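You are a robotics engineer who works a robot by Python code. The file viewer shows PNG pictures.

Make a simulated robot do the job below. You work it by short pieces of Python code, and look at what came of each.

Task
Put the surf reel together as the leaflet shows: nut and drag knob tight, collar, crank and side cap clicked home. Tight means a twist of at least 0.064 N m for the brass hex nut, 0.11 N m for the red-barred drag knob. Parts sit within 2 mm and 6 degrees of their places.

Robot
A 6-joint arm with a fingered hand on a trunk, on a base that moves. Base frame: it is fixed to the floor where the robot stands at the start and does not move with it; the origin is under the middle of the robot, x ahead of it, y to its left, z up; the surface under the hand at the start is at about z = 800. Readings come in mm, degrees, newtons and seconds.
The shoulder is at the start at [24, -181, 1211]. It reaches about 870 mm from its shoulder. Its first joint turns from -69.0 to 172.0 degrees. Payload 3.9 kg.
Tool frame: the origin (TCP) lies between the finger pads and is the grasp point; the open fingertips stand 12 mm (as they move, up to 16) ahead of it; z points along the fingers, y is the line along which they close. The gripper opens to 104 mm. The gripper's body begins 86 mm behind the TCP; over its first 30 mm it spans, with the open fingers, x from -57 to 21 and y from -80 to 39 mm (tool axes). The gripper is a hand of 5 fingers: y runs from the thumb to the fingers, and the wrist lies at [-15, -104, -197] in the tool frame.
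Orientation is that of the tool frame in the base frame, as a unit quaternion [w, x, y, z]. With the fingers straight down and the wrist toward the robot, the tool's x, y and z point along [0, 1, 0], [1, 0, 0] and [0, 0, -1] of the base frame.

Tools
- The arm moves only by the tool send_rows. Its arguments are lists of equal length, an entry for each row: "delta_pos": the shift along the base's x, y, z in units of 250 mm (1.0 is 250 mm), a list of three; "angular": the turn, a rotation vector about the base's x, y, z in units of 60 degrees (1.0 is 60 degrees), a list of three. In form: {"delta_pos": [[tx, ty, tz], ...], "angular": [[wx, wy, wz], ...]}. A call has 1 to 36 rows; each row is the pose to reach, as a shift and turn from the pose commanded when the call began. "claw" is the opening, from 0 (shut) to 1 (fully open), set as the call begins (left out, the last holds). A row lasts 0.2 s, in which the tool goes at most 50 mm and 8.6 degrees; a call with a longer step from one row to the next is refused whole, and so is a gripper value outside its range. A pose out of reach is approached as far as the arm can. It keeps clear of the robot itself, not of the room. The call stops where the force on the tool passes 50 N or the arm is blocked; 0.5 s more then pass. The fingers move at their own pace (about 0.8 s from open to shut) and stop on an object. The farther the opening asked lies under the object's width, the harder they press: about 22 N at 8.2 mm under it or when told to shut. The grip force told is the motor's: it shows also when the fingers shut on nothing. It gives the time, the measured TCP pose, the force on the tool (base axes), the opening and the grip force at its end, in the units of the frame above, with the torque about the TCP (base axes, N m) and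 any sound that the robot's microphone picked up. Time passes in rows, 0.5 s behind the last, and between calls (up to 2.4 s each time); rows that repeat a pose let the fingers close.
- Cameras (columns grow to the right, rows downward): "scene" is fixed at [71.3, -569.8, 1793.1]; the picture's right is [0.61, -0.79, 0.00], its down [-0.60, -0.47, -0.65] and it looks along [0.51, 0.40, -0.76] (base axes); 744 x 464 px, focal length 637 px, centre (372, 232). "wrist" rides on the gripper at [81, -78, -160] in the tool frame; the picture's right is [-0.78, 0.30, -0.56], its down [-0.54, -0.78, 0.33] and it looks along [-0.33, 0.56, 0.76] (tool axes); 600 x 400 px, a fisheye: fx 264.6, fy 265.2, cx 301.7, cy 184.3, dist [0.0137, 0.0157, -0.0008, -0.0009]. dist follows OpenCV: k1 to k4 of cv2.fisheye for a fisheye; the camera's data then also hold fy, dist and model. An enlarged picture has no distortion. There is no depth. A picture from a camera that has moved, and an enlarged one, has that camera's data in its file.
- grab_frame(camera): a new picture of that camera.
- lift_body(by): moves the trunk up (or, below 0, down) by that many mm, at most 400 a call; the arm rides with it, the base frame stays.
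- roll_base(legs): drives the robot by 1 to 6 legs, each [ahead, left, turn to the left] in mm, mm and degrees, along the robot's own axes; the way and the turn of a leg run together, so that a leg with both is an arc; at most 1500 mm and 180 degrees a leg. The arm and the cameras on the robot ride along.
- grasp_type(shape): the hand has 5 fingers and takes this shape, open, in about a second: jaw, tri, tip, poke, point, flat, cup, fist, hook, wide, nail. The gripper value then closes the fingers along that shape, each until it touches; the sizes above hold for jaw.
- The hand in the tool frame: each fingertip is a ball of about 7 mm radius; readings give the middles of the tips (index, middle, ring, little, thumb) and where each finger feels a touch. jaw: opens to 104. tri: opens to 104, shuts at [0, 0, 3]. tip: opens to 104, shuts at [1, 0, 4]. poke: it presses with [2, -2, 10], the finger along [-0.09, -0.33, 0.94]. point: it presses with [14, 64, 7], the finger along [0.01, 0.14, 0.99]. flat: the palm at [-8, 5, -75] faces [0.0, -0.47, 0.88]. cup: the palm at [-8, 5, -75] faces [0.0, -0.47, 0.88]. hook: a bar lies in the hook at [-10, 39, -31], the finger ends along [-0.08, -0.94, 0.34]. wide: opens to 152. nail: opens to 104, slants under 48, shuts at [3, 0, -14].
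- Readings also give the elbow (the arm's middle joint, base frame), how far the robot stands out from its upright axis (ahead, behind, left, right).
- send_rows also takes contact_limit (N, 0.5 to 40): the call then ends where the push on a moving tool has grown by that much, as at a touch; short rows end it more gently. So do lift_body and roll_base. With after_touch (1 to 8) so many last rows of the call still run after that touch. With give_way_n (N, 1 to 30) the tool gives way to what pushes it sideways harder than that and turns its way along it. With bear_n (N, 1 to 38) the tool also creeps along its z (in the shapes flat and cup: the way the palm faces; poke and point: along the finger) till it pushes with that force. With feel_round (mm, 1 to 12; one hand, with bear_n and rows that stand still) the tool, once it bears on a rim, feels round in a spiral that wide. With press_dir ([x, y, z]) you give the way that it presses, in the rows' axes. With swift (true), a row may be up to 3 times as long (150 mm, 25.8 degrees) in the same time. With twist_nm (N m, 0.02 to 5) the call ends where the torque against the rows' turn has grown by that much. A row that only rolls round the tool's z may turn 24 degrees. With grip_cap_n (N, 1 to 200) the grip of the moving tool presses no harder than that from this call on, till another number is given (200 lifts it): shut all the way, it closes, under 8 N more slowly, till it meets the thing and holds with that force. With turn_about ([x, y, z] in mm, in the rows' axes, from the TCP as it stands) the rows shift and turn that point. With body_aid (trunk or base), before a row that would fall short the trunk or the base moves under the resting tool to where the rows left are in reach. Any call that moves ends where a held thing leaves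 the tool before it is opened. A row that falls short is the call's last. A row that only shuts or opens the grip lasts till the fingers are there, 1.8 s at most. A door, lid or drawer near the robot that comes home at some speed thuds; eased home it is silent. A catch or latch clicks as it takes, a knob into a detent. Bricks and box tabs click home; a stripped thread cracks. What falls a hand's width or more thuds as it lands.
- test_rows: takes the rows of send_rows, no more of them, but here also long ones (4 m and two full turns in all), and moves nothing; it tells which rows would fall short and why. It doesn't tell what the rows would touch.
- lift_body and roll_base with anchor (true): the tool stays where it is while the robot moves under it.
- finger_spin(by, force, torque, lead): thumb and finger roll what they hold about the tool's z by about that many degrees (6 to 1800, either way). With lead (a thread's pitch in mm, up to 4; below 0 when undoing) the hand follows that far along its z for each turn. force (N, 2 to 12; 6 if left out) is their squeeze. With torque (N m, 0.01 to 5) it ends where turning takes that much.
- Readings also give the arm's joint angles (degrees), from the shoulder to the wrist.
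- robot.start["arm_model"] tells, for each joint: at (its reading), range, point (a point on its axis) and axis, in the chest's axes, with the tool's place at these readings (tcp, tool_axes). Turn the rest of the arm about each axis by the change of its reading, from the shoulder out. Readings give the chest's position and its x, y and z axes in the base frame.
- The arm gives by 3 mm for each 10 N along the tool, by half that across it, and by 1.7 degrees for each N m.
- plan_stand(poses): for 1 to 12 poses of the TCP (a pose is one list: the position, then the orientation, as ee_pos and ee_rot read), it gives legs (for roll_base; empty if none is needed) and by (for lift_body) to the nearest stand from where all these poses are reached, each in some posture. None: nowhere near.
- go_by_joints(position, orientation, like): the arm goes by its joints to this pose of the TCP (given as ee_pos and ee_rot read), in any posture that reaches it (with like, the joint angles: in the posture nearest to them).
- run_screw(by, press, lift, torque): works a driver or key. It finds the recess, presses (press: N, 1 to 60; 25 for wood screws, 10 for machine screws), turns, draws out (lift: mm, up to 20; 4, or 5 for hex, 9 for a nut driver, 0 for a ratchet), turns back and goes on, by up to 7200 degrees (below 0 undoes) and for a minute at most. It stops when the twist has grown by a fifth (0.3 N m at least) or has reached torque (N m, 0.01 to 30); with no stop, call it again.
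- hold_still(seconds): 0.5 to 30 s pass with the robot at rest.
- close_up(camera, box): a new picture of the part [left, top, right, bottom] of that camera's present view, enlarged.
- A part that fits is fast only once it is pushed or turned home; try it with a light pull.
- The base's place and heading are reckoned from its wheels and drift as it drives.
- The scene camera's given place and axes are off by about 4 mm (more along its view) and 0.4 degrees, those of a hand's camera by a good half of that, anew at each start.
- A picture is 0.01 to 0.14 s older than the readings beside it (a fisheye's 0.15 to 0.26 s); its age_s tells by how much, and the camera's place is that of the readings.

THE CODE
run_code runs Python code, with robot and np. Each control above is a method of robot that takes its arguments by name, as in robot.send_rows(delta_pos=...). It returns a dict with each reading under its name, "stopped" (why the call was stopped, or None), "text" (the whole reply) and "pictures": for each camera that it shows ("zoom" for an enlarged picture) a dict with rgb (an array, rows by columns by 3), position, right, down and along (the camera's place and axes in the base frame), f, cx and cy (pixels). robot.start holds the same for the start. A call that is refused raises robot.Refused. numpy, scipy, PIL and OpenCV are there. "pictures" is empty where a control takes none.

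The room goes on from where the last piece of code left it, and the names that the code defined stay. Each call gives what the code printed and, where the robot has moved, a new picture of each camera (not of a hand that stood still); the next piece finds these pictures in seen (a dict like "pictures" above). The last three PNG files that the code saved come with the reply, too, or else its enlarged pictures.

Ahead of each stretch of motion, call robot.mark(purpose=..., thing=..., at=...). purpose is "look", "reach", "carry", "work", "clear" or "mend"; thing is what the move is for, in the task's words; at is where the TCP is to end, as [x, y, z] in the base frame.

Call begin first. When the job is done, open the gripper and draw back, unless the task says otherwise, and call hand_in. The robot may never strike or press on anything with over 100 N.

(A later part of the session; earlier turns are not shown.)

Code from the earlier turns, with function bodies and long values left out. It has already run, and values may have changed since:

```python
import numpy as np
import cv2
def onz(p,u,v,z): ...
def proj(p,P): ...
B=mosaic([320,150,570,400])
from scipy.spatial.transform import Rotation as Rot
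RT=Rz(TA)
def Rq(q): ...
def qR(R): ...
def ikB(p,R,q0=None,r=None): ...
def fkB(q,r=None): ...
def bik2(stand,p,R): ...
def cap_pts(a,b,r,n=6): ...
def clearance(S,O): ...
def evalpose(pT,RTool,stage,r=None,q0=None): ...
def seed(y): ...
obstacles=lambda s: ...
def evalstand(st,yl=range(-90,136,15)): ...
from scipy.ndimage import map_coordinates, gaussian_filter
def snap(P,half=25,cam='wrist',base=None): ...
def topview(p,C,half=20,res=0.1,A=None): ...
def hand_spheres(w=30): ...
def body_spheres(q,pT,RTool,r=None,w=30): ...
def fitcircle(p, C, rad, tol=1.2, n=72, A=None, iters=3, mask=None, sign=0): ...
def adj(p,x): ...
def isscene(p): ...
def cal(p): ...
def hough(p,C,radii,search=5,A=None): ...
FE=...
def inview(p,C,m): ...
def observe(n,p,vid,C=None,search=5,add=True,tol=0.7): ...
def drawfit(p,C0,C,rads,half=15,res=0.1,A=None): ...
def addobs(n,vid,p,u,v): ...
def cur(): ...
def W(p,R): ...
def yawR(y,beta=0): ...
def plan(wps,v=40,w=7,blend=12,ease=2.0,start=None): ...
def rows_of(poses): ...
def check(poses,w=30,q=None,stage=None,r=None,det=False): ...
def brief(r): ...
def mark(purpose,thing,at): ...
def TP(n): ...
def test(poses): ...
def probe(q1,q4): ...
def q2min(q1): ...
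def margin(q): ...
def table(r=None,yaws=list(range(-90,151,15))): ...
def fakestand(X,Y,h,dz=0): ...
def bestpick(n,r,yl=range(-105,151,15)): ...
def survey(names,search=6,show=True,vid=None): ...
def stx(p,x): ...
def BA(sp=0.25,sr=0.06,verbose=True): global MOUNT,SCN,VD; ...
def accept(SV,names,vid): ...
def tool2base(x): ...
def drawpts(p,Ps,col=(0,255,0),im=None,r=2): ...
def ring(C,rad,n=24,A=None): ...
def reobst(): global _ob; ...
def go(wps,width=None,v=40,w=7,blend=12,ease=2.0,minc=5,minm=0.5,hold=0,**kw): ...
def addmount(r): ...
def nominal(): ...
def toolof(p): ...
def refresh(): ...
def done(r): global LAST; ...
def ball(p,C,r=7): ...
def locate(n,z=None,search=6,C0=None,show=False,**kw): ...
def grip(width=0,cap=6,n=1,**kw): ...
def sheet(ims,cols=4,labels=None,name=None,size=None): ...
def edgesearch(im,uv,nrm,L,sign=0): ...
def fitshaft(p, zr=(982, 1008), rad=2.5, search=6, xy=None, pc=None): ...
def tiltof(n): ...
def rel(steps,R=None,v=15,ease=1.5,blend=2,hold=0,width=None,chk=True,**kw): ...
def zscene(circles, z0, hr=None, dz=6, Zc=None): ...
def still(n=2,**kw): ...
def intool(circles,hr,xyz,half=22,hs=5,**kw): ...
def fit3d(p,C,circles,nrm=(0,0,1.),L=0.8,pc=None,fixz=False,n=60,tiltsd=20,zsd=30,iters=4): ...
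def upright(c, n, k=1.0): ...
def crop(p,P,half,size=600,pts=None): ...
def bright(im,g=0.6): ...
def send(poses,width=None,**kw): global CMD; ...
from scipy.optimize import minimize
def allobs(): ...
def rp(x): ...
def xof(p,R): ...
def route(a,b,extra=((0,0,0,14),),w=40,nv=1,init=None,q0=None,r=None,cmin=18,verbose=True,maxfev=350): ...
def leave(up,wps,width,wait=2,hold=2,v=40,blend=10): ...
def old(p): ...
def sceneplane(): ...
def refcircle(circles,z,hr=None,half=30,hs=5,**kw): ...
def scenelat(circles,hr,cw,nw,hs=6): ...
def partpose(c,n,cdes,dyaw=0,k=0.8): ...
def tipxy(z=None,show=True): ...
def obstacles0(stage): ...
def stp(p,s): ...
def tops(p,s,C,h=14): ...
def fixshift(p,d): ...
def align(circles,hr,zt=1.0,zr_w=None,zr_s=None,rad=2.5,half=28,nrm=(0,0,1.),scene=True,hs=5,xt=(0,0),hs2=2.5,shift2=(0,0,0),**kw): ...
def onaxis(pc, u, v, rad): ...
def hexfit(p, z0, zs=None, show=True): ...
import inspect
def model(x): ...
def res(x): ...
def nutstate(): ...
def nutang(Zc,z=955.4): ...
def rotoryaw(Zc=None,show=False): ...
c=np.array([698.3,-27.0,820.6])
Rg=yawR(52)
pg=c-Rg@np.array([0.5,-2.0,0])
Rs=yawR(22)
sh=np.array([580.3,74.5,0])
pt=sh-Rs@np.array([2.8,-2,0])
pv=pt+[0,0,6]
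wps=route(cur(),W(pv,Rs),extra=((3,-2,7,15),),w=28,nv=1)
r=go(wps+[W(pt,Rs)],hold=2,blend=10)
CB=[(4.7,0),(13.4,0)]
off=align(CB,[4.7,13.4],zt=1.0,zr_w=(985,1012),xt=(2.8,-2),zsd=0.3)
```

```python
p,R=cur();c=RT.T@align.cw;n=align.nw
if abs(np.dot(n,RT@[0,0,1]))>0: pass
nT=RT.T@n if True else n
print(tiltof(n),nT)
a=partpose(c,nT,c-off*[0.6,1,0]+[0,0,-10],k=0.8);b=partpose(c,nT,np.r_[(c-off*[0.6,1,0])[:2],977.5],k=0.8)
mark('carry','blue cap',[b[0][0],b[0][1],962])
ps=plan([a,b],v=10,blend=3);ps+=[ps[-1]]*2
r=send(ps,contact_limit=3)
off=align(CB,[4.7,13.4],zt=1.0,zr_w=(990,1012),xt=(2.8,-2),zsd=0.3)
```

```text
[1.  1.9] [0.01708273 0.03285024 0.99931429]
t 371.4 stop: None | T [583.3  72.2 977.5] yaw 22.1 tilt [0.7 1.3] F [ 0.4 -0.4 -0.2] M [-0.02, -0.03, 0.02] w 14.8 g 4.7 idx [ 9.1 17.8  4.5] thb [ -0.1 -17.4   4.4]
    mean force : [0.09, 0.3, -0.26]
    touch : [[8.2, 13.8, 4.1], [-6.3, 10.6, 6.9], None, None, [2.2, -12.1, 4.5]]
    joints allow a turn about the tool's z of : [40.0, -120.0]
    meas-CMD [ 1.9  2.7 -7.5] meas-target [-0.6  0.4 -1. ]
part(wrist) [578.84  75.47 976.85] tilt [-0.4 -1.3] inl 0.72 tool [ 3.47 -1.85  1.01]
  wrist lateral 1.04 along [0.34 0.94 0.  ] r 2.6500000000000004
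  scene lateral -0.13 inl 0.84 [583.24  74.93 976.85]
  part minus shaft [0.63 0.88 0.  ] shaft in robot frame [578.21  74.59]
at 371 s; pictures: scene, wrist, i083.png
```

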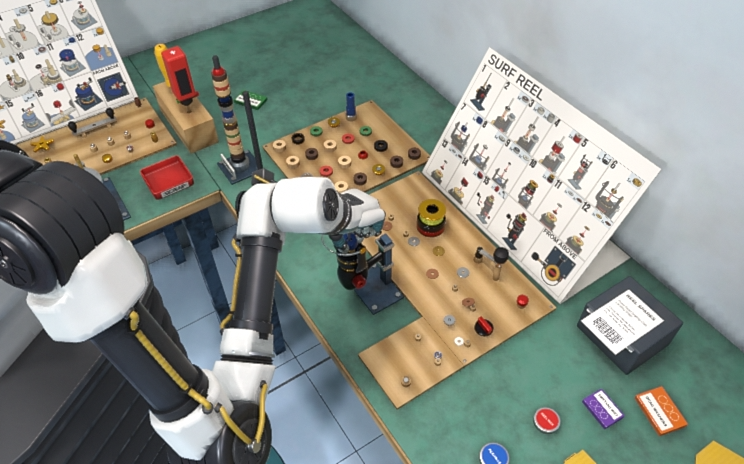

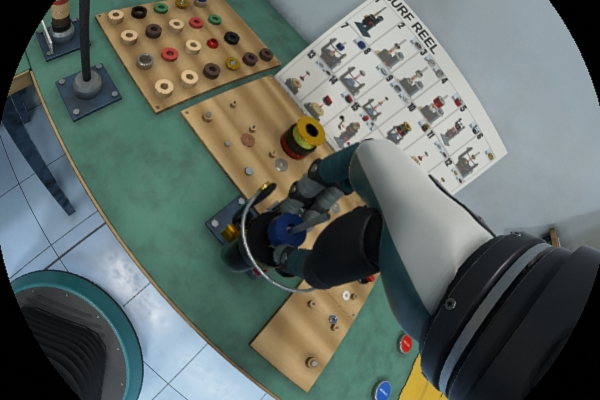

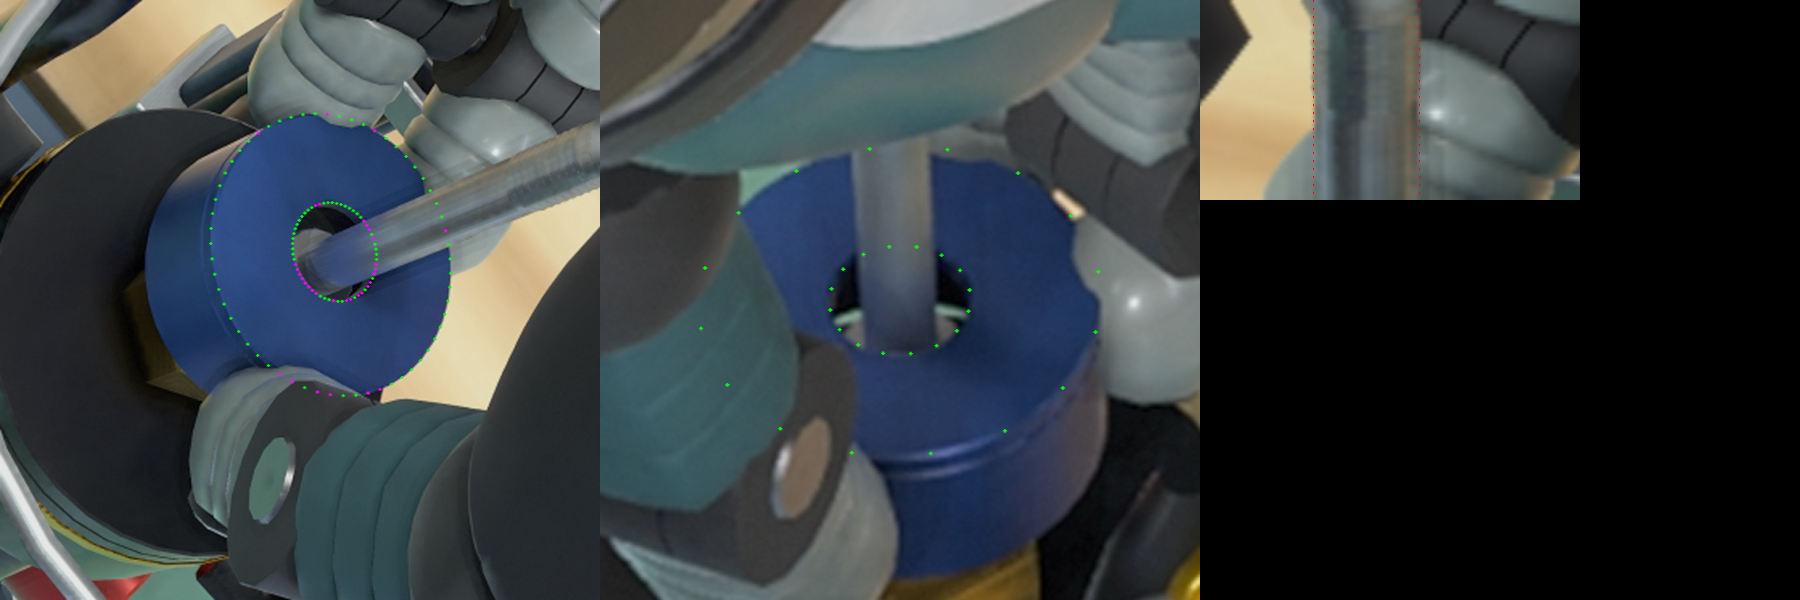

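```python
d=-off*1.15
r=rel([d+[0,0,-1],d+[0,0,-9],d+[0,0,-17]],v=3,ease=1,blend=0.5,hold=2,contact_limit=2)
off=align(CB,[4.7,13.4],zt=1.0,zr_w=(985,1000),xt=(2.8,-2),zsd=0.3)
```

```text
t 373.5 stop: stopped in row 8: the force on the tool changed by as much as was asked; the commanded pose now lies on the row's line, as far along as the tool got | T [583.6  71.5 962.6] yaw 22.1 tilt [0.7 1.3] F [-0.2 -0.5 -0.6] M [0.0, 0.02, 0.0] w 16.2 g 4.6 idx [ 6.9 17.4  4.2] thb [  0.4 -17.1   2.6]
    touch : [[7.0, 14.0, 4.0], [-5.5, 11.1, 6.7], None, None, [2.0, -11.9, 3.9]]
    joints allow a turn about the tool's z of : [30.0, -120.0]
    stopped in row 8 : the force on the tool changed by as much as was asked; the commanded pose now lies on the row's line, as far along as the tool got
part(wrist) [580.    75.08 961.38] tilt [0.7 0.2] inl 0.66 tool [ 3.32 -1.33  1.02]
  wrist lateral 0.42 along [0.33 0.94 0.  ] r 2.6
  scene lateral -0.39 inl 0.72 [583.5   74.86 961.38]
  part minus shaft [0.58 0.24 0.  ] shaft in robot frame [579.42  74.84]
at 373 s; pictures: scene, wrist, i084.png
```

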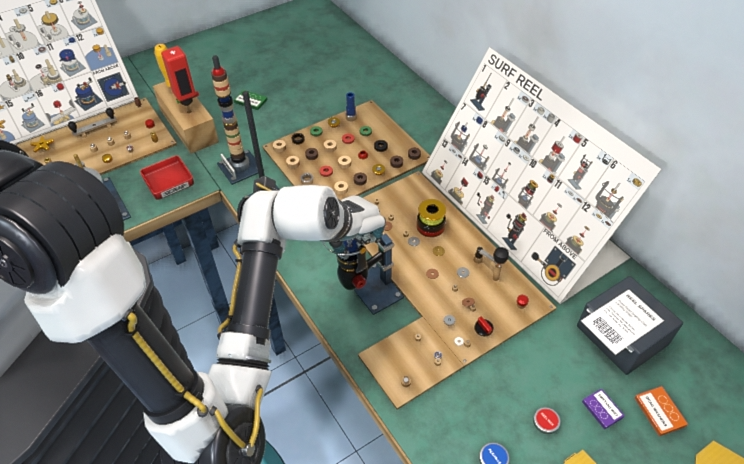

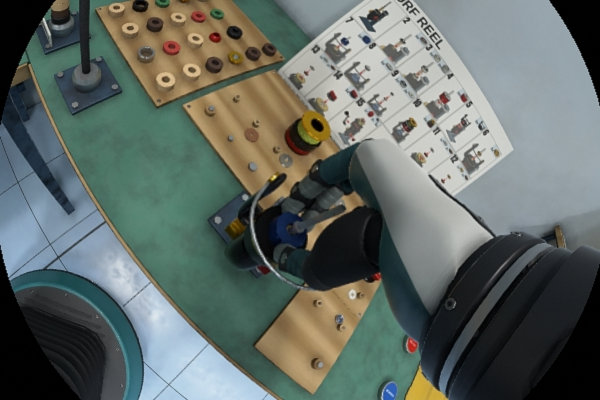

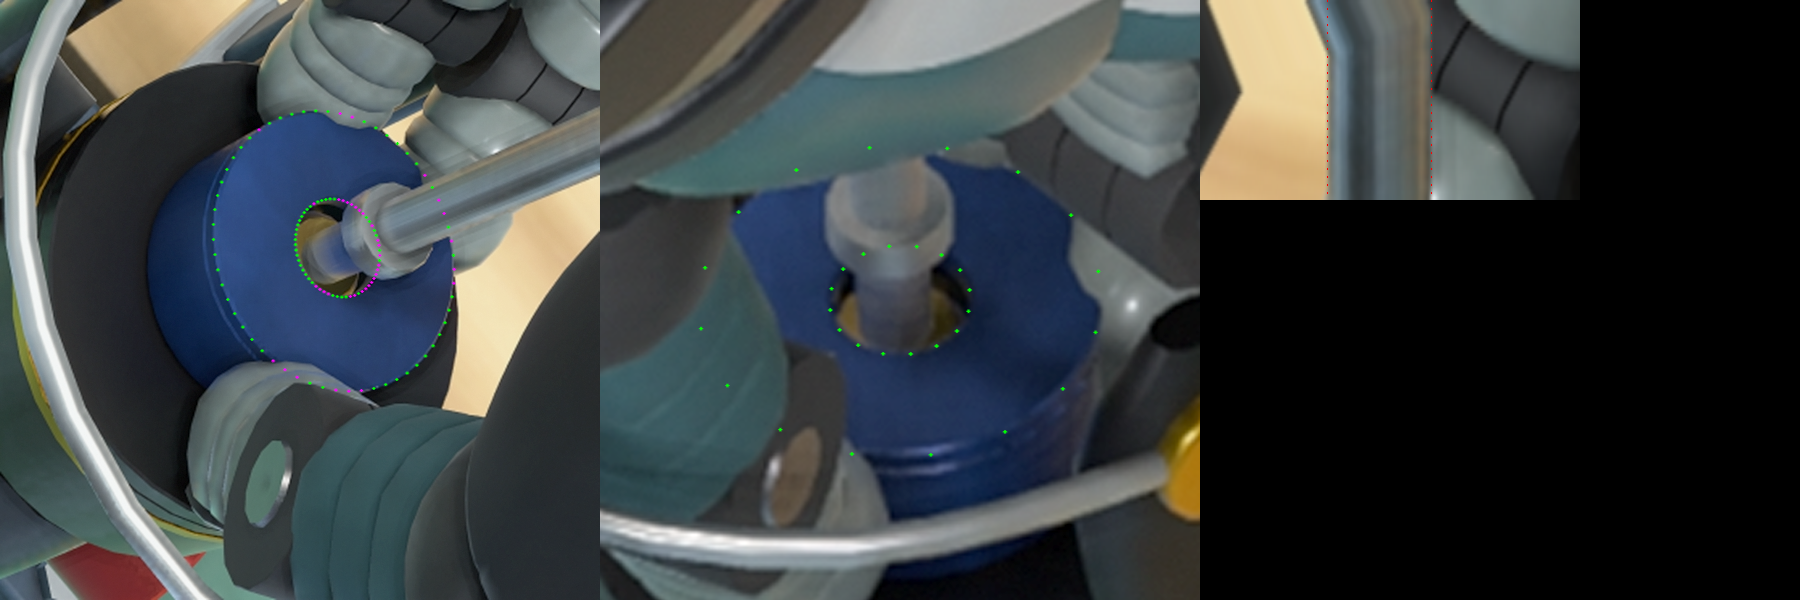

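```python
mark('work','blue cap',cur()[0])
r=still(3,bear_n=4)
p,R=cur()
up=W([p[0],p[1],1034],yawR(22))
B_=W([697,-66,850],yawR(55))
wps=route(up,B_,w=40,nv=1)
mark('reach','ratchet gear',B_[0])
r=leave(up,wps,27,wait=3,hold=2)
base=refresh();Zg=snap(RT@np.array([696,-68,816]),24,base=base)
Zc=snap(RT@np.array([582.9,74.2,956]),30,'scene');rotoryaw(Zc)
sheet([bright(Zg['rgb'],0.8),bright(Zc['rgb'],0.8)],2)
```

```text
t 374.2 stop: None | T [583.5  71.7 962.5] yaw 22.0 tilt [0.8 1.4] F [0.5 0.6 4.1] M [0.03, 0.06, -0.01] w 16.6 g 4.8 idx [ 6.9 17.4  4.2] thb [  0.4 -17.1   2.6]
    mean force : [-0.13, -0.28, 2.62]
    touch : [[6.8, 13.2, 3.6], [-5.3, 10.9, 7.8], None, None, [3.0, -15.3, 6.7]]
    joints allow a turn about the tool's z of : [30.0, -120.0]
route [[681.0, 31.0, 1025.0, 39.0]] len 437 pen 37 margin 11 clear 15 q2max 62
check: rows 5 margin 11 clearance 1 ('shaft', 18) step 5 q [-10.  27.   0. 133.  11. -85.  29.]
check: rows 12 margin 8 clearance 41 ('shaft', 21) step 17 q [ -7.  51.   0.  85.  72. -47. -34.]
t 379.5 stop: None | T [697.1 -67.  848.3] yaw 55.1 tilt [0.2 0.1] F [-0.3  0.4  0.4] M [-0.03, 0.01, -0.02] w 25.8 g 0.0 idx [ 7.9 21.2  4.2] thb [ -0.3 -20.8   2.9]
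    mean force : [0.06, 0.22, 0.16]
    joints allow a turn about the tool's z of : [200.0, -70.0]
    meas-CMD [-0.1 -0.8 -1.8] meas-target [ 0.1 -1.  -1.7]
rotor yaw from first setting 1.9 (px 782)
at 380 s; pictures: scene, wrist, i085.png
```

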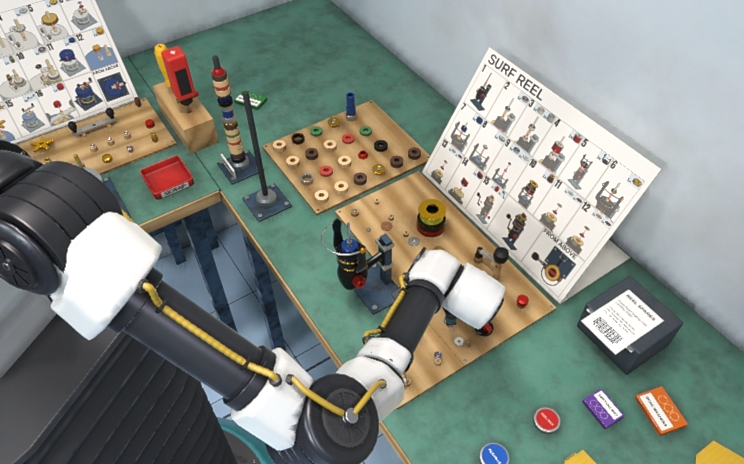

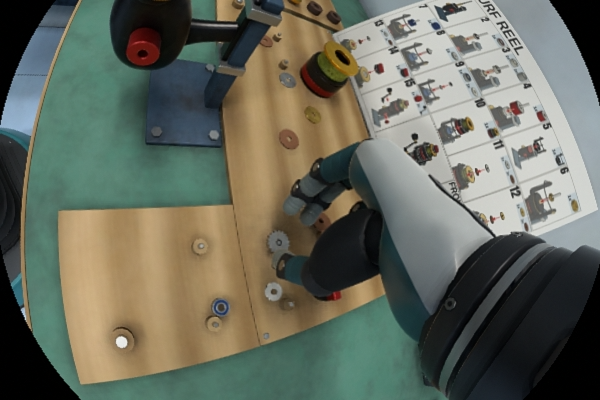

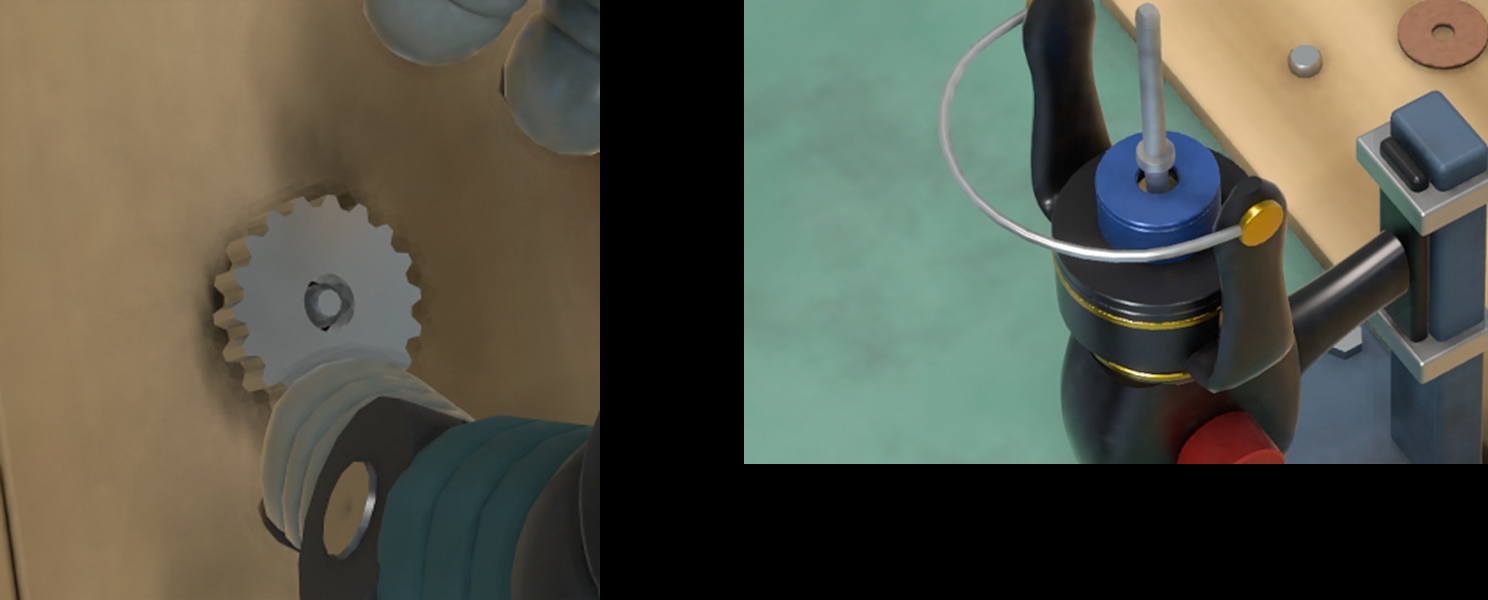

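```python
pcg=cal(Zg)
FE['white']=(8.0,3.1)
cw_=locate('white',z=808.6,show=False);imw=locate.im
sh_=cw_-TP('white');print('shift',sh_)
print(type(B),B.keys() if hasattr(B,'keys') else len(B))
for z in (817,819,821):
    P=RT.T@onz(pcg,329,301,z);e=[np.linalg.norm((RT.T@onz(pcg,u,v,z)-P)[:2]) for u,v in [(421,294),(331,195),(239,237),(393,226),(421,327)]];print(z,P.round(1),np.round(e,1))
Bs=B if 'rgb' in B else None
if Bs is not None:
    sheet([crop(Bs,RT@np.array([698,-66,819]),18,500,RT@np.array([698,-66,819])[None].T.reshape(3)[None] if False else None),imw],2)
```

```text
white at [ 687.96 -111.3   808.6 ] shift [-3.35 -4.18  0.  ] r 7.95 inl 1.00
shift [-3.3475468  -4.17862489  0.45549293]
<class 'dict'> dict_keys(['position', 'right', 'down', 'along', 'f', 'cx', 'cy', 'age_s', 'rgb'])
817 [697.1 -71.2 817. ] [10.6 10.4 11.3 10.8 10.7]
819 [695.9 -71.3 819. ] [10.5 10.3 11.2 10.7 10.5]
821 [694.7 -71.5 821. ] [10.4 10.2 11.  10.6 10.4]
at 380 s; pictures: i086.png
```

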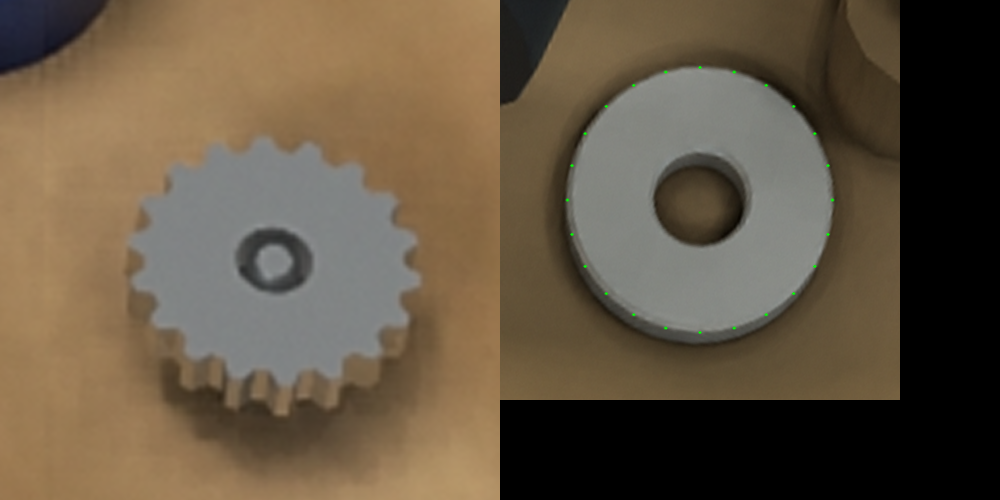

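```python
c=np.array([696.3,-71.3,818.3]);Rg=yawR(54)
pg=c-Rg@np.array([1.5,-2.0,0]);pg[2]=822.3
pg[:2]+=[-0.5,0.8]
mark('reach','ratchet gear',pg)
r=go([W([pg[0],pg[1],838],Rg),W(pg,Rg)],width=31,v=8,blend=3,hold=2,minc=-5)
FE['gear']=(3.0,10.2)
base=refresh();Zg=snap(tool2base([1.5,-2,3]),20,base=base);p,R=cur();print(p)
sheet([drawpts(cal(Zg),np.vstack([ring(tool2base([1.5,-2,2.5]),10.6),ring(tool2base([1.5,-2,2.5]),3)]),im=bright(Zg['rgb'],0.7))])
```

```text
check: rows 8 margin 46 clearance 93 ('post', 15) step 2 q [ -5.  48.   0.  80.  71. -46. -37.]
t 381.2 stop: None | T [697.7 -70.  820.9] yaw 53.9 tilt [0.1 0.1] F [-0.4  0.2  0.3] M [0.0, -0.02, -0.03] w 29.1 g 0.1 idx [ 8.5 24.2  5.3] thb [ -0.1 -23.3   3.2]
    mean force : [0.11, -0.38, -0.02]
    joints allow a turn about the tool's z of : [180.0, -50.0]
    meas-CMD [-2.1 -0.4 -2.6] meas-target [-0.5 -0.2 -1.4]
[699.12155593 -69.31929048 822.09774143]
at 381 s; pictures: scene, wrist, i087.png
```

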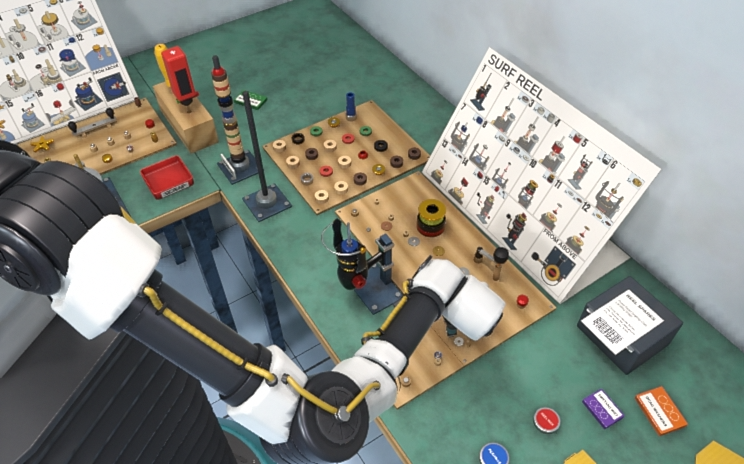

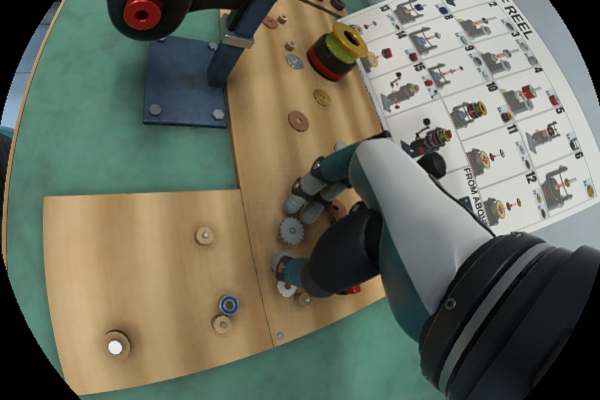

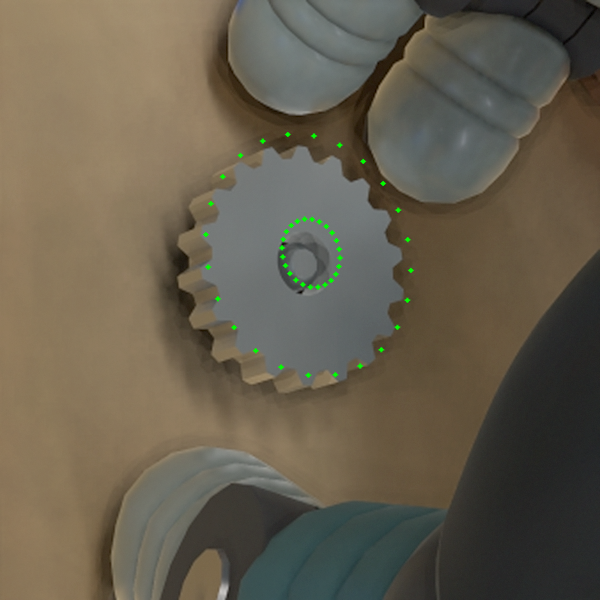

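```python
r=grip(0,5,n=1);print(r['fingertips'])
mark('carry','ratchet gear',[582,73,1032])
r=rel([[0,0,20]],v=5,hold=2)
def gearfit(xyz=(1.5,-2,3),show=True,Z=None,zsd=0.5):
    if Z is None:
        base=refresh();Z=snap(tool2base(xyz),20,base=base)
    pc=cal(Z);C=tool2base(xyz);gearfit.Z=Z
    return Z,pc,C
Z,pc,C=gearfit()
sheet([cv2.resize(drawpts(pc,np.vstack([ring(C,10.6),ring(C,3)]),im=bright(Z['rgb'],0.7),r=1),(1200,1200),interpolation=cv2.INTER_CUBIC)])
```

```text
t 382.7 stop: None | T [697.9 -69.4 820.9] yaw 53.9 tilt [0.1 0.1] F [0.4 2.5 0.3] M [0.02, 0.02, 0.0] w 12.5 g 3.7 idx [ 9.4 13.   5.4] thb [ -0.4 -14.6   3. ]
    mean force : [0.72, 0.74, 0.02]
    touch : [[7.2, 7.6, 4.6], [-6.2, 7.7, 4.0], None, None, [1.2, -8.9, 3.4]]
    joints allow a turn about the tool's z of : [180.0, -50.0]
[[9.4, 13.0, 5.4], [-9.2, 12.1, 3.4], [-24.1, -7.4, -61.3], [-36.6, -7.0, -65.9], [-0.4, -14.6, 3.0]]
t 384.5 stop: None | T [698.5 -72.3 841.4] yaw 53.9 tilt [0.1 0.1] F [ 0.3 -0.1  0.5] M [0.01, -0.01, 0.02] w 11.1 g 2.7 idx [ 9.9 12.4  5.7] thb [  0.7 -16.1   3.4]
    mean force : [0.55, 0.21, 0.07]
    touch : [[7.5, 6.7, 4.8], [-5.4, 6.9, 3.9], None, None, [1.2, -10.4, 3.1]]
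    joints allow a turn about the tool's z of : [190.0, -60.0]
    meas-CMD [-1.3 -2.8 -2.1] meas-target [ 0.6 -2.9  0.5]
at 385 s; pictures: scene, wrist, i088.png
```

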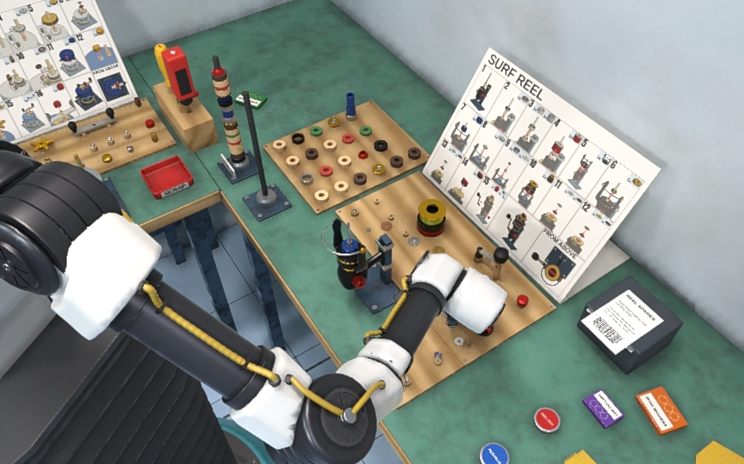

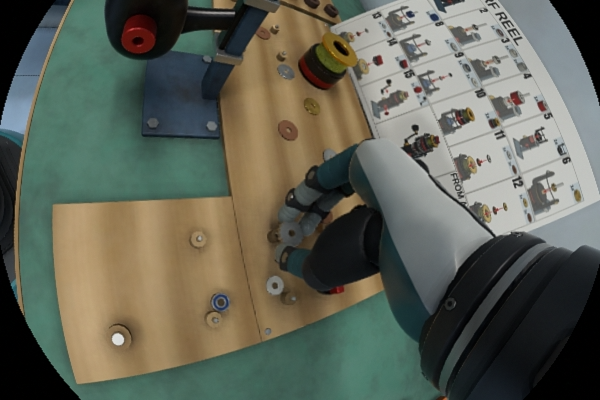

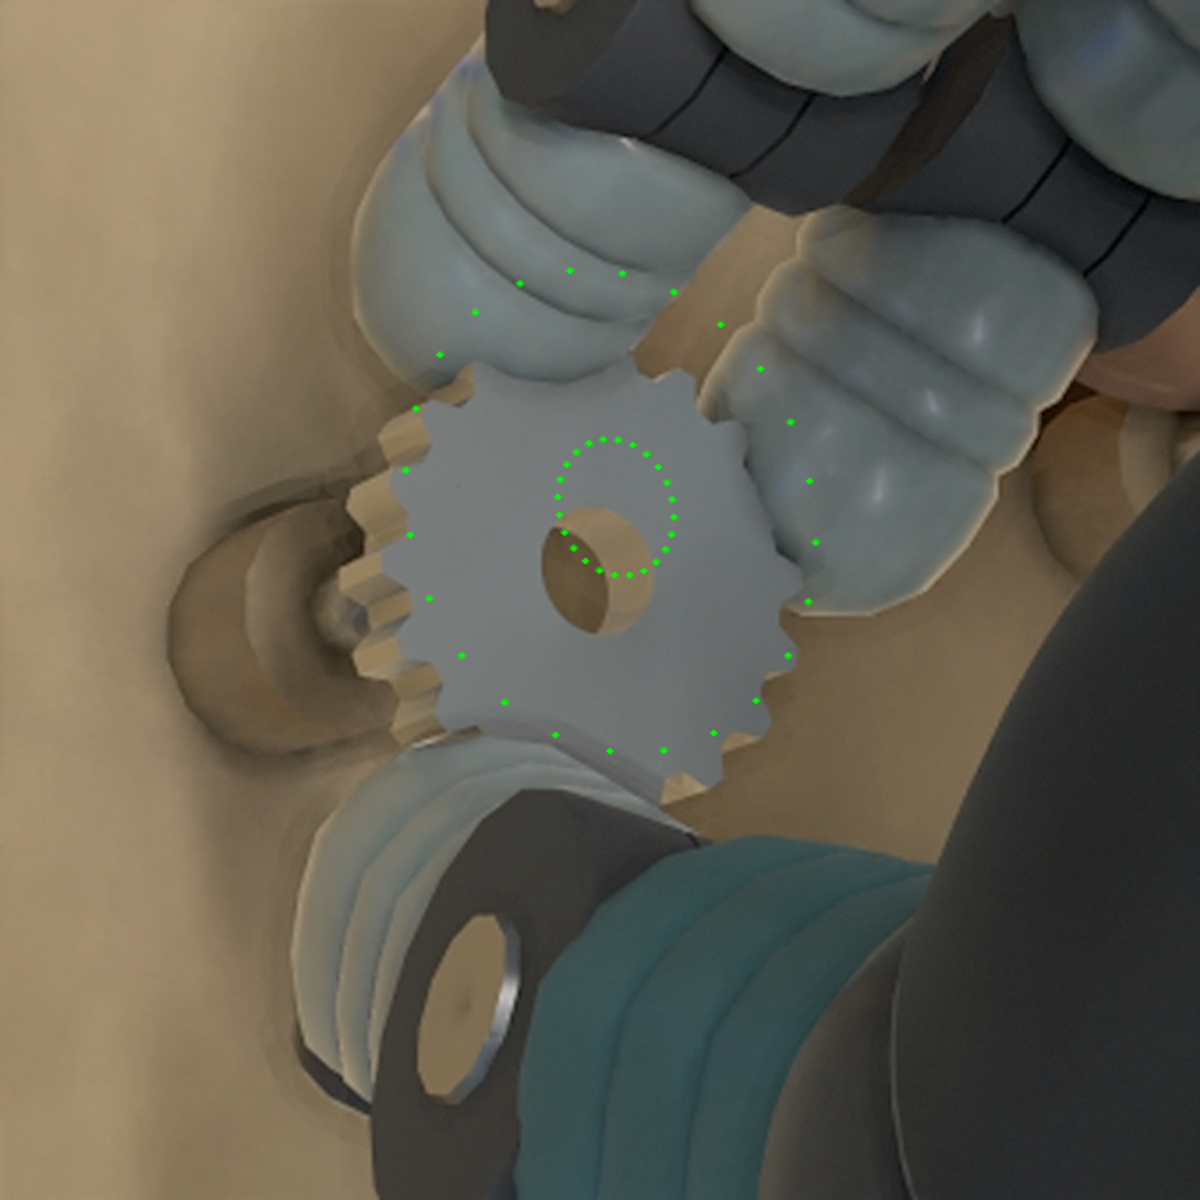

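```python
def gearpts(x,C0,rt=10.6,rr=9.55,N=20):
    # x: dx,dy,dz (base), tilt x, tilt y (deg), phase (deg)
    Q=Rot.from_rotvec(np.radians([x[3],x[4],0])).as_matrix()
    ph=np.array([-0.12,0,0.12,0.24,0.36,0.5,0.64,0.76]);rad=np.array([rt,rt,rt,(rt+rr)/2,rr,rr,rr,(rt+rr)/2])
    a=np.radians(x[5]+(np.arange(N)[:,None]+ph[None])*360/N).ravel();r_=np.tile(rad,N)
    P=np.c_[r_*np.cos(a),r_*np.sin(a),0*a];h=np.linspace(0,2*np.pi,40,endpoint=False);H=np.c_[2.85*np.cos(h),2.85*np.sin(h),0*h]
    return P@Q.T+C0+x[:3],H@Q.T+C0+x[:3],Q[:,2]
def gearfit2(Z,C0,x0=None,fixtilt=False,zsd=1.5):
    pc=cal(Z);im=Z['rgb'].astype(float);best=None
    def G(s):
        g=gaussian_filter(im,(s,s,0));return np.minimum(np.sqrt(np.linalg.norm(np.gradient(g,axis=0),axis=2)**2+np.linalg.norm(np.gradient(g,axis=1),axis=2)**2)*s,12)**.7
    G1,G2=G(2.0),G(0.9)
    def sc(x,Gm):
        P,H,_=gearpts(x,C0);uv=proj(pc,np.vstack([P,H]))-.5
        return -map_coordinates(Gm,[uv[:,1],uv[:,0]],order=1).mean()+0.02*(x[2]/zsd)**2+(0.02*((x[3:5]-x0[3:5])**2).sum() if fixtilt else 0)
    for ph in np.arange(0,18,3.):
        x=np.r_[0,0,0,0,0,ph] if x0 is None else np.r_[0,0,0,x0[3:5],ph]
        for Gm,st in((G1,1),(G2,.4)):
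            x=minimize(sc,x,args=(Gm,),method='Nelder-Mead',options=dict(initial_simplex=np.vstack([x,x+np.diag([.3,.3,.8,3,3,2])*st]),maxfev=700,xatol=.01,fatol=1e-4)).x
        if best is None or sc(x,G2)<best[0]:best=(sc(x,G2),x)
    x=best[1];P,H,n=gearpts(x,C0);return C0+x[:3],n,x,drawpts(pc,np.vstack([P,H]),im=bright(Z['rgb'],0.8),r=1)
p,R=cur();zz=(RT@(p+R@[0,0,2.5]))[2];C0=onz(pc,598/2,571/2,zz)
cg,ng,xg,im=gearfit2(Z,C0);print(xg.round(2),'tool',(R.T@(RT.T@cg-p)).round(2),tiltof(ng));GN=R.T@RT.T@ng;GC=R.T@(RT.T@cg-p)
sheet([cv2.resize(im,(1000,1000))])
```

```text
[-0.01  0.03  0.01  1.23 -0.57  6.55] tool [ 1.91 -3.51  2.49] [-0.1 -1.4]
at 385 s; pictures: i089.png
```

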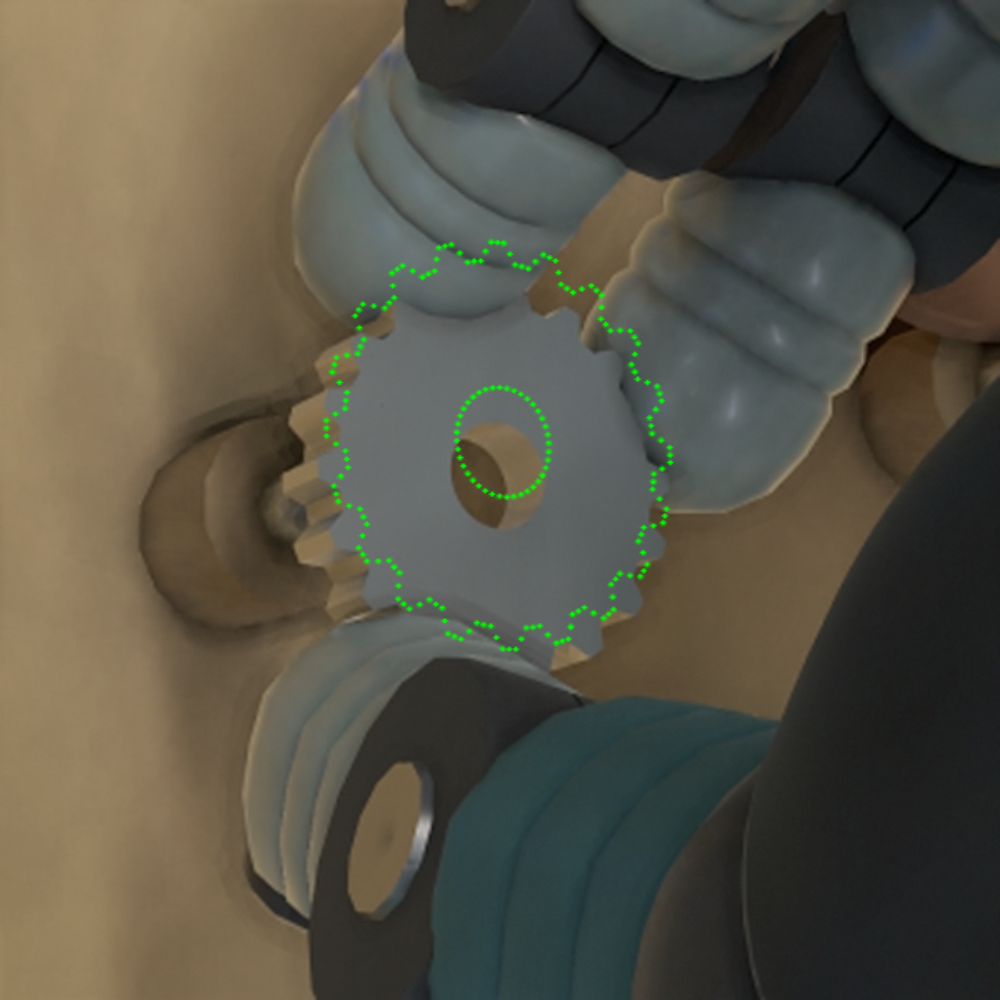

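```python
P,H,n=gearpts(xg,C0);sheet([cv2.resize(drawpts(Z,np.vstack([P,H]),im=bright(Z['rgb'],0.8),r=1),(1000,1000))])
```

```text
at 385 s; pictures: i090.png
```

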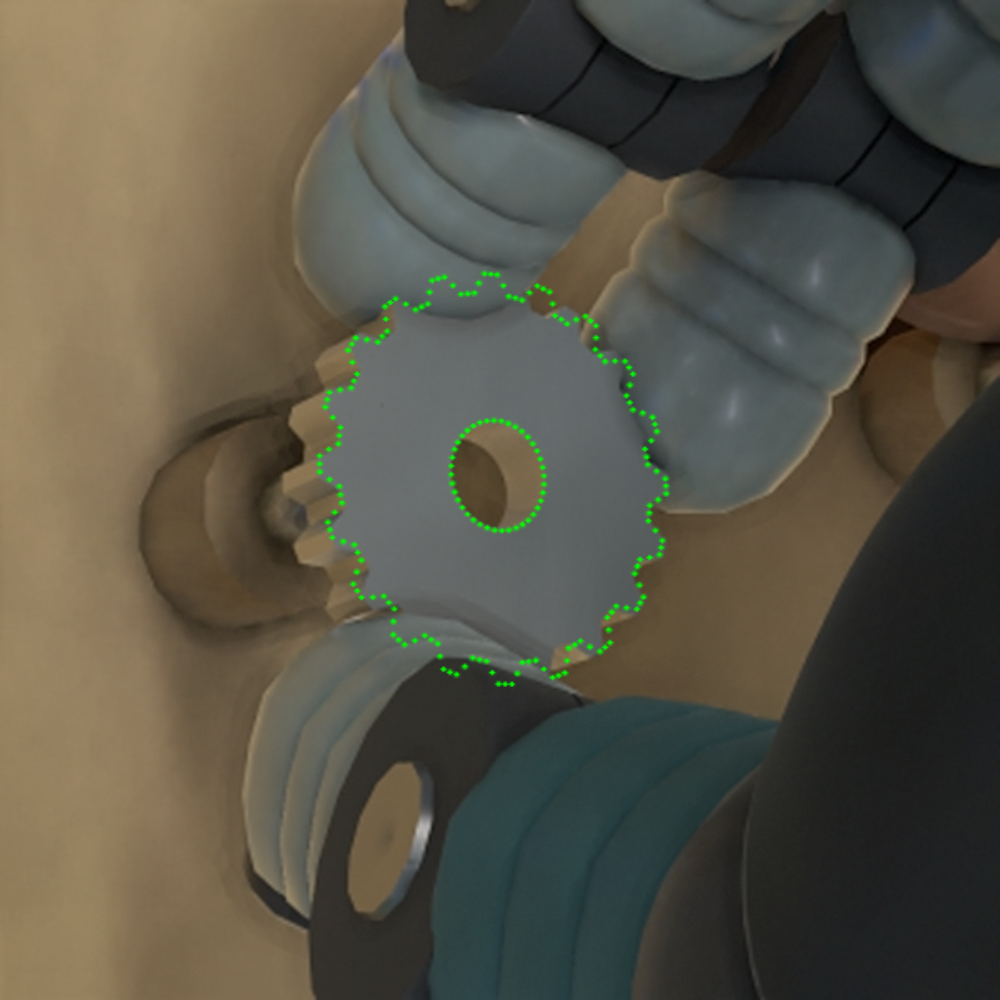

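```python
Rs=yawR(22);sh=np.array([580.5,74.0,0])
Q=Rot.from_rotvec(np.cross(Rs@GN,[0,0,1.])*0.7).as_matrix();Rs=Q@Rs
pt=sh-Rs@GC;pt[2]=1031.5
pv=pt+[0,0,7]
wps=route(cur(),W(pv,Rs),extra=((2,-3,4,12),),w=24,nv=1)
r=go(wps+[W(pt,Rs)],hold=2,blend=8)
def galign(zr=(985,1012)):
    global GC,GN
    base=refresh();p,R=cur();C=tool2base(GC);Zf=snap(C-[0,0,7],24,base=base);Zc=snap(C-[0,0,8],30,'scene')
    n0=RT@R@GN;x0=np.r_[0,0,0,np.degrees(-n0[1]),np.degrees(n0[0]),0]
    cw,nw,x,im=gearfit2(Zf,hough(cal(Zf),C,[2.85],2.5),zsd=0.3);print('tool',(R.T@(RT.T@cw-p)).round(2),'table',(RT.T@cw).round(2),tiltof(nw))
    s1=fitshaft(Zf,zr,2.5);dw=s1[1]@(cw-s1[0]);P,n2=sceneplane();guess=cw+(n2@(P-cw))*n2+RT@[1.5,0.5,0]
    cs,ns,x2,im2=gearfit2(Zc,hough(cal(Zc),guess,[2.85,10.1],4),x0=x,fixtilt=True,zsd=0.1);ds=n2@(cs-P)
    off=RT.T@np.r_[np.linalg.solve(np.array([s1[1][:2],n2[:2]]),[dw,ds]),0];print('wrist lat %.2f scene lat %.2f'%(dw,ds),(RT.T@cs).round(2),'part minus shaft',off.round(2))
    Pp,H,_=gearpts(np.r_[0,0,0,x2[3:]],cs)
    sheet([im,bright(crop(Zc,cs-[0,0,4],18,600,np.vstack([Pp[::2],H[::3]])),0.8),s1[3]],3);galign.c=RT.T@cw;galign.n=RT.T@nw
    return off
off=galign()
```

```text
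route [[644.0, 56.0, 1045.0, 32.0]] len 447 pen 34 margin 7 clear 2 q2max 62
check: rows 12 margin 8 clearance 39 ('shaft', 27) step 15 q [ -4.  28.   0. 136.  14. -96.  29.]
t 387.6 stop: None | T [ 586.6   71.5 1031.2] yaw 22.2 tilt [-0.7 -0.8] F [ 0.7 -0.3 -0.9] M [0.02, 0.02, 0.02] w 12.1 g 5.1 idx [9.4 8.9 4.1] thb [  0.5 -13.1   1.9]
    mean force : [-0.03, 0.03, -0.02]
    touch : [[5.8, 5.7, 4.0], [-6.0, 7.7, 2.7], None, None, [0.4, -9.8, 1.9]]
    joints allow a turn about the tool's z of : [70.0, -60.0]
    meas-CMD [ 0.6 -1.5 -2.4] meas-target [ 2.1 -2.1 -0.3]
tool [-0.81 -4.31  2.48] table [ 582.39   69.43 1028.69] [ 3.6 -1.6]
wrist lat -3.58 scene lat -4.60 [ 585.54   69.82 1028.69] part minus shaft [ 2.53 -4.97  0.  ]
at 388 s; pictures: scene, wrist, i091.png
```

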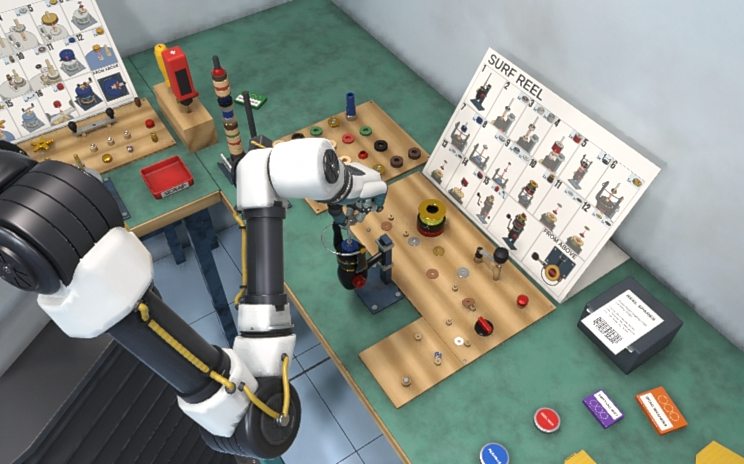

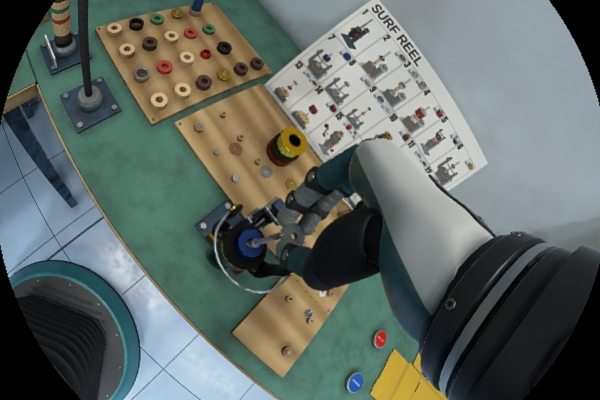

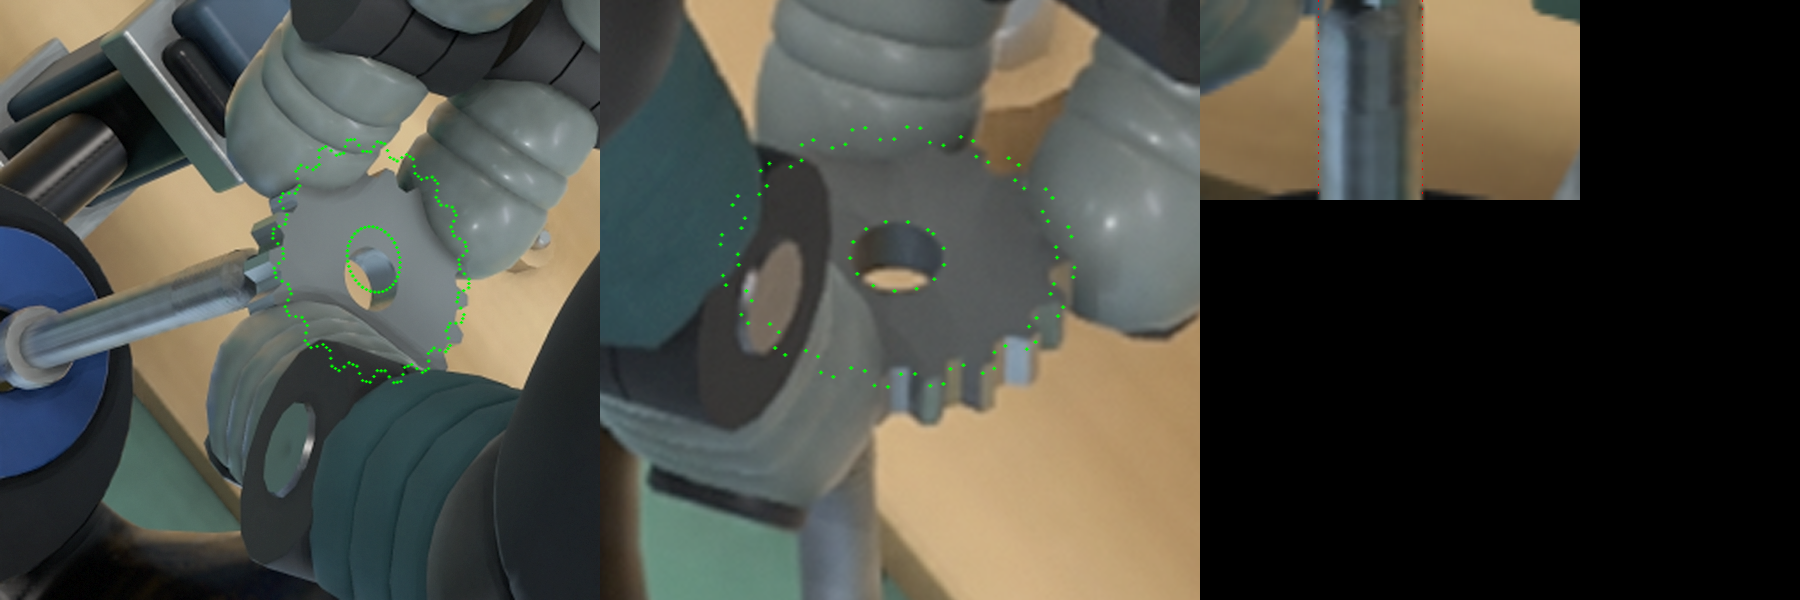

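```python
src=inspect.getsource(gearfit2).replace('drawpts(pc,','drawpts(Z,');exec(src)
GC=np.array([-0.8,-4.3,2.5]);off=galign()
```

```text
tool [-0.86 -4.28  2.52] table [ 582.44   69.39 1028.64] [ 2.9 -1.7]
wrist lat -3.59 scene lat -4.58 [ 585.49   69.76 1028.64] part minus shaft [ 2.5  -4.97  0.  ]
at 388 s; pictures: i092.png
```

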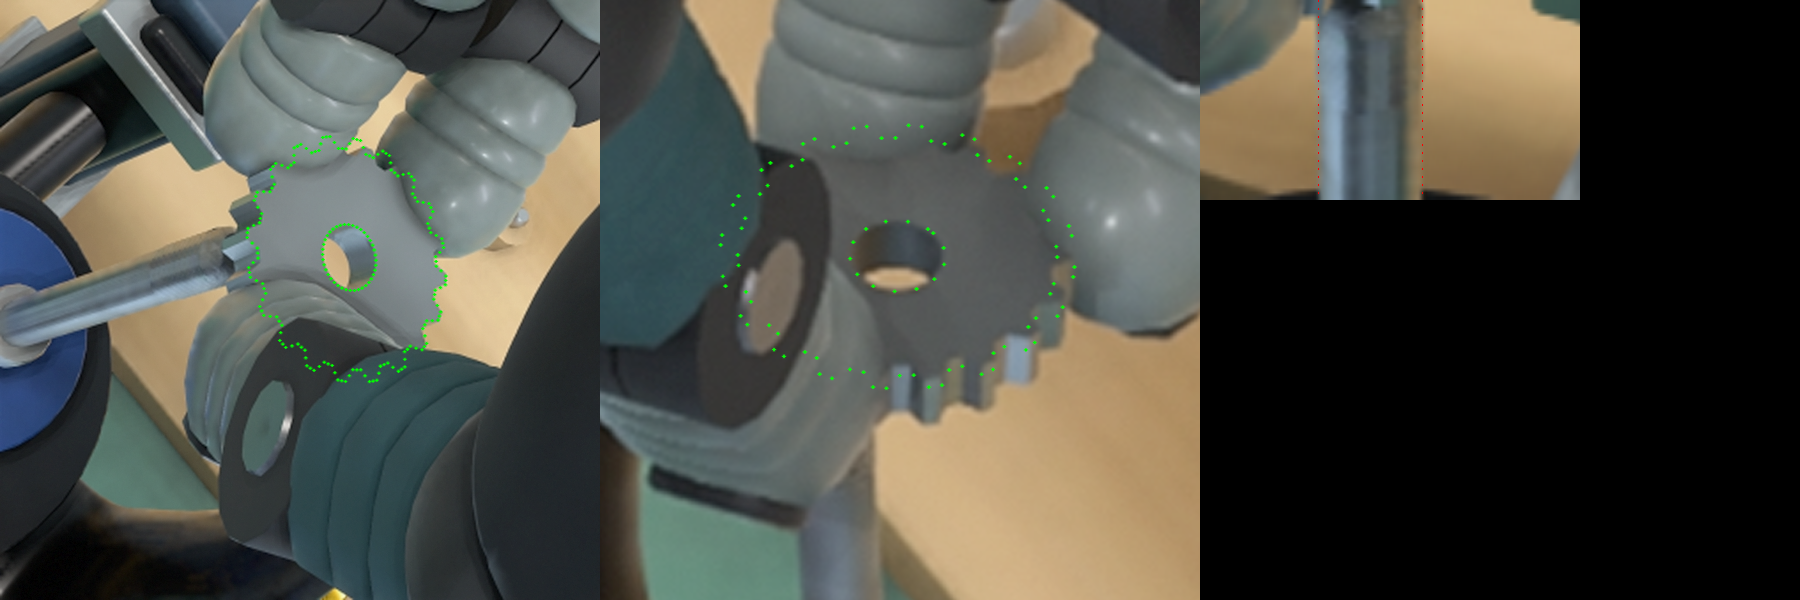

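```python
a=partpose(galign.c,galign.n,galign.c-off+[0,0,-3],k=0.6)
ps=plan([a],v=4,ease=1);ps+=[ps[-1]]*2
r=send(ps)
off=galign()
```

```text
t 389.0 stop: None | T [ 583.8   76.5 1028. ] yaw 22.3 tilt [ 1.2 -1.5] F [0.6 0.1 0. ] M [0.01, 0.0, -0.01] w 11.5 g 3.6 idx [ 8.2 10.2  4.1] thb [ -0.7 -14.3   2. ]
    mean force : [0.03, -0.3, 0.09]
    touch : [[4.4, 4.9, 3.9], [-5.9, 6.5, 3.9], None, None, [-0.8, -11.3, 2.8]]
    joints allow a turn about the tool's z of : [80.0, -110.0]
    meas-CMD [ 0.4 -1.5 -2.7] meas-target [ 0.3 -0.3 -0.2]
tool [-0.97 -4.96  2.53] table [ 579.97   75.78 1026.45] [-0.4  0.1]
wrist lat 0.64 scene lat -0.18 [ 582.68   73.8  1026.45] part minus shaft [0.47 0.48 0.  ]
at 389 s; pictures: scene, wrist, i093.png
```

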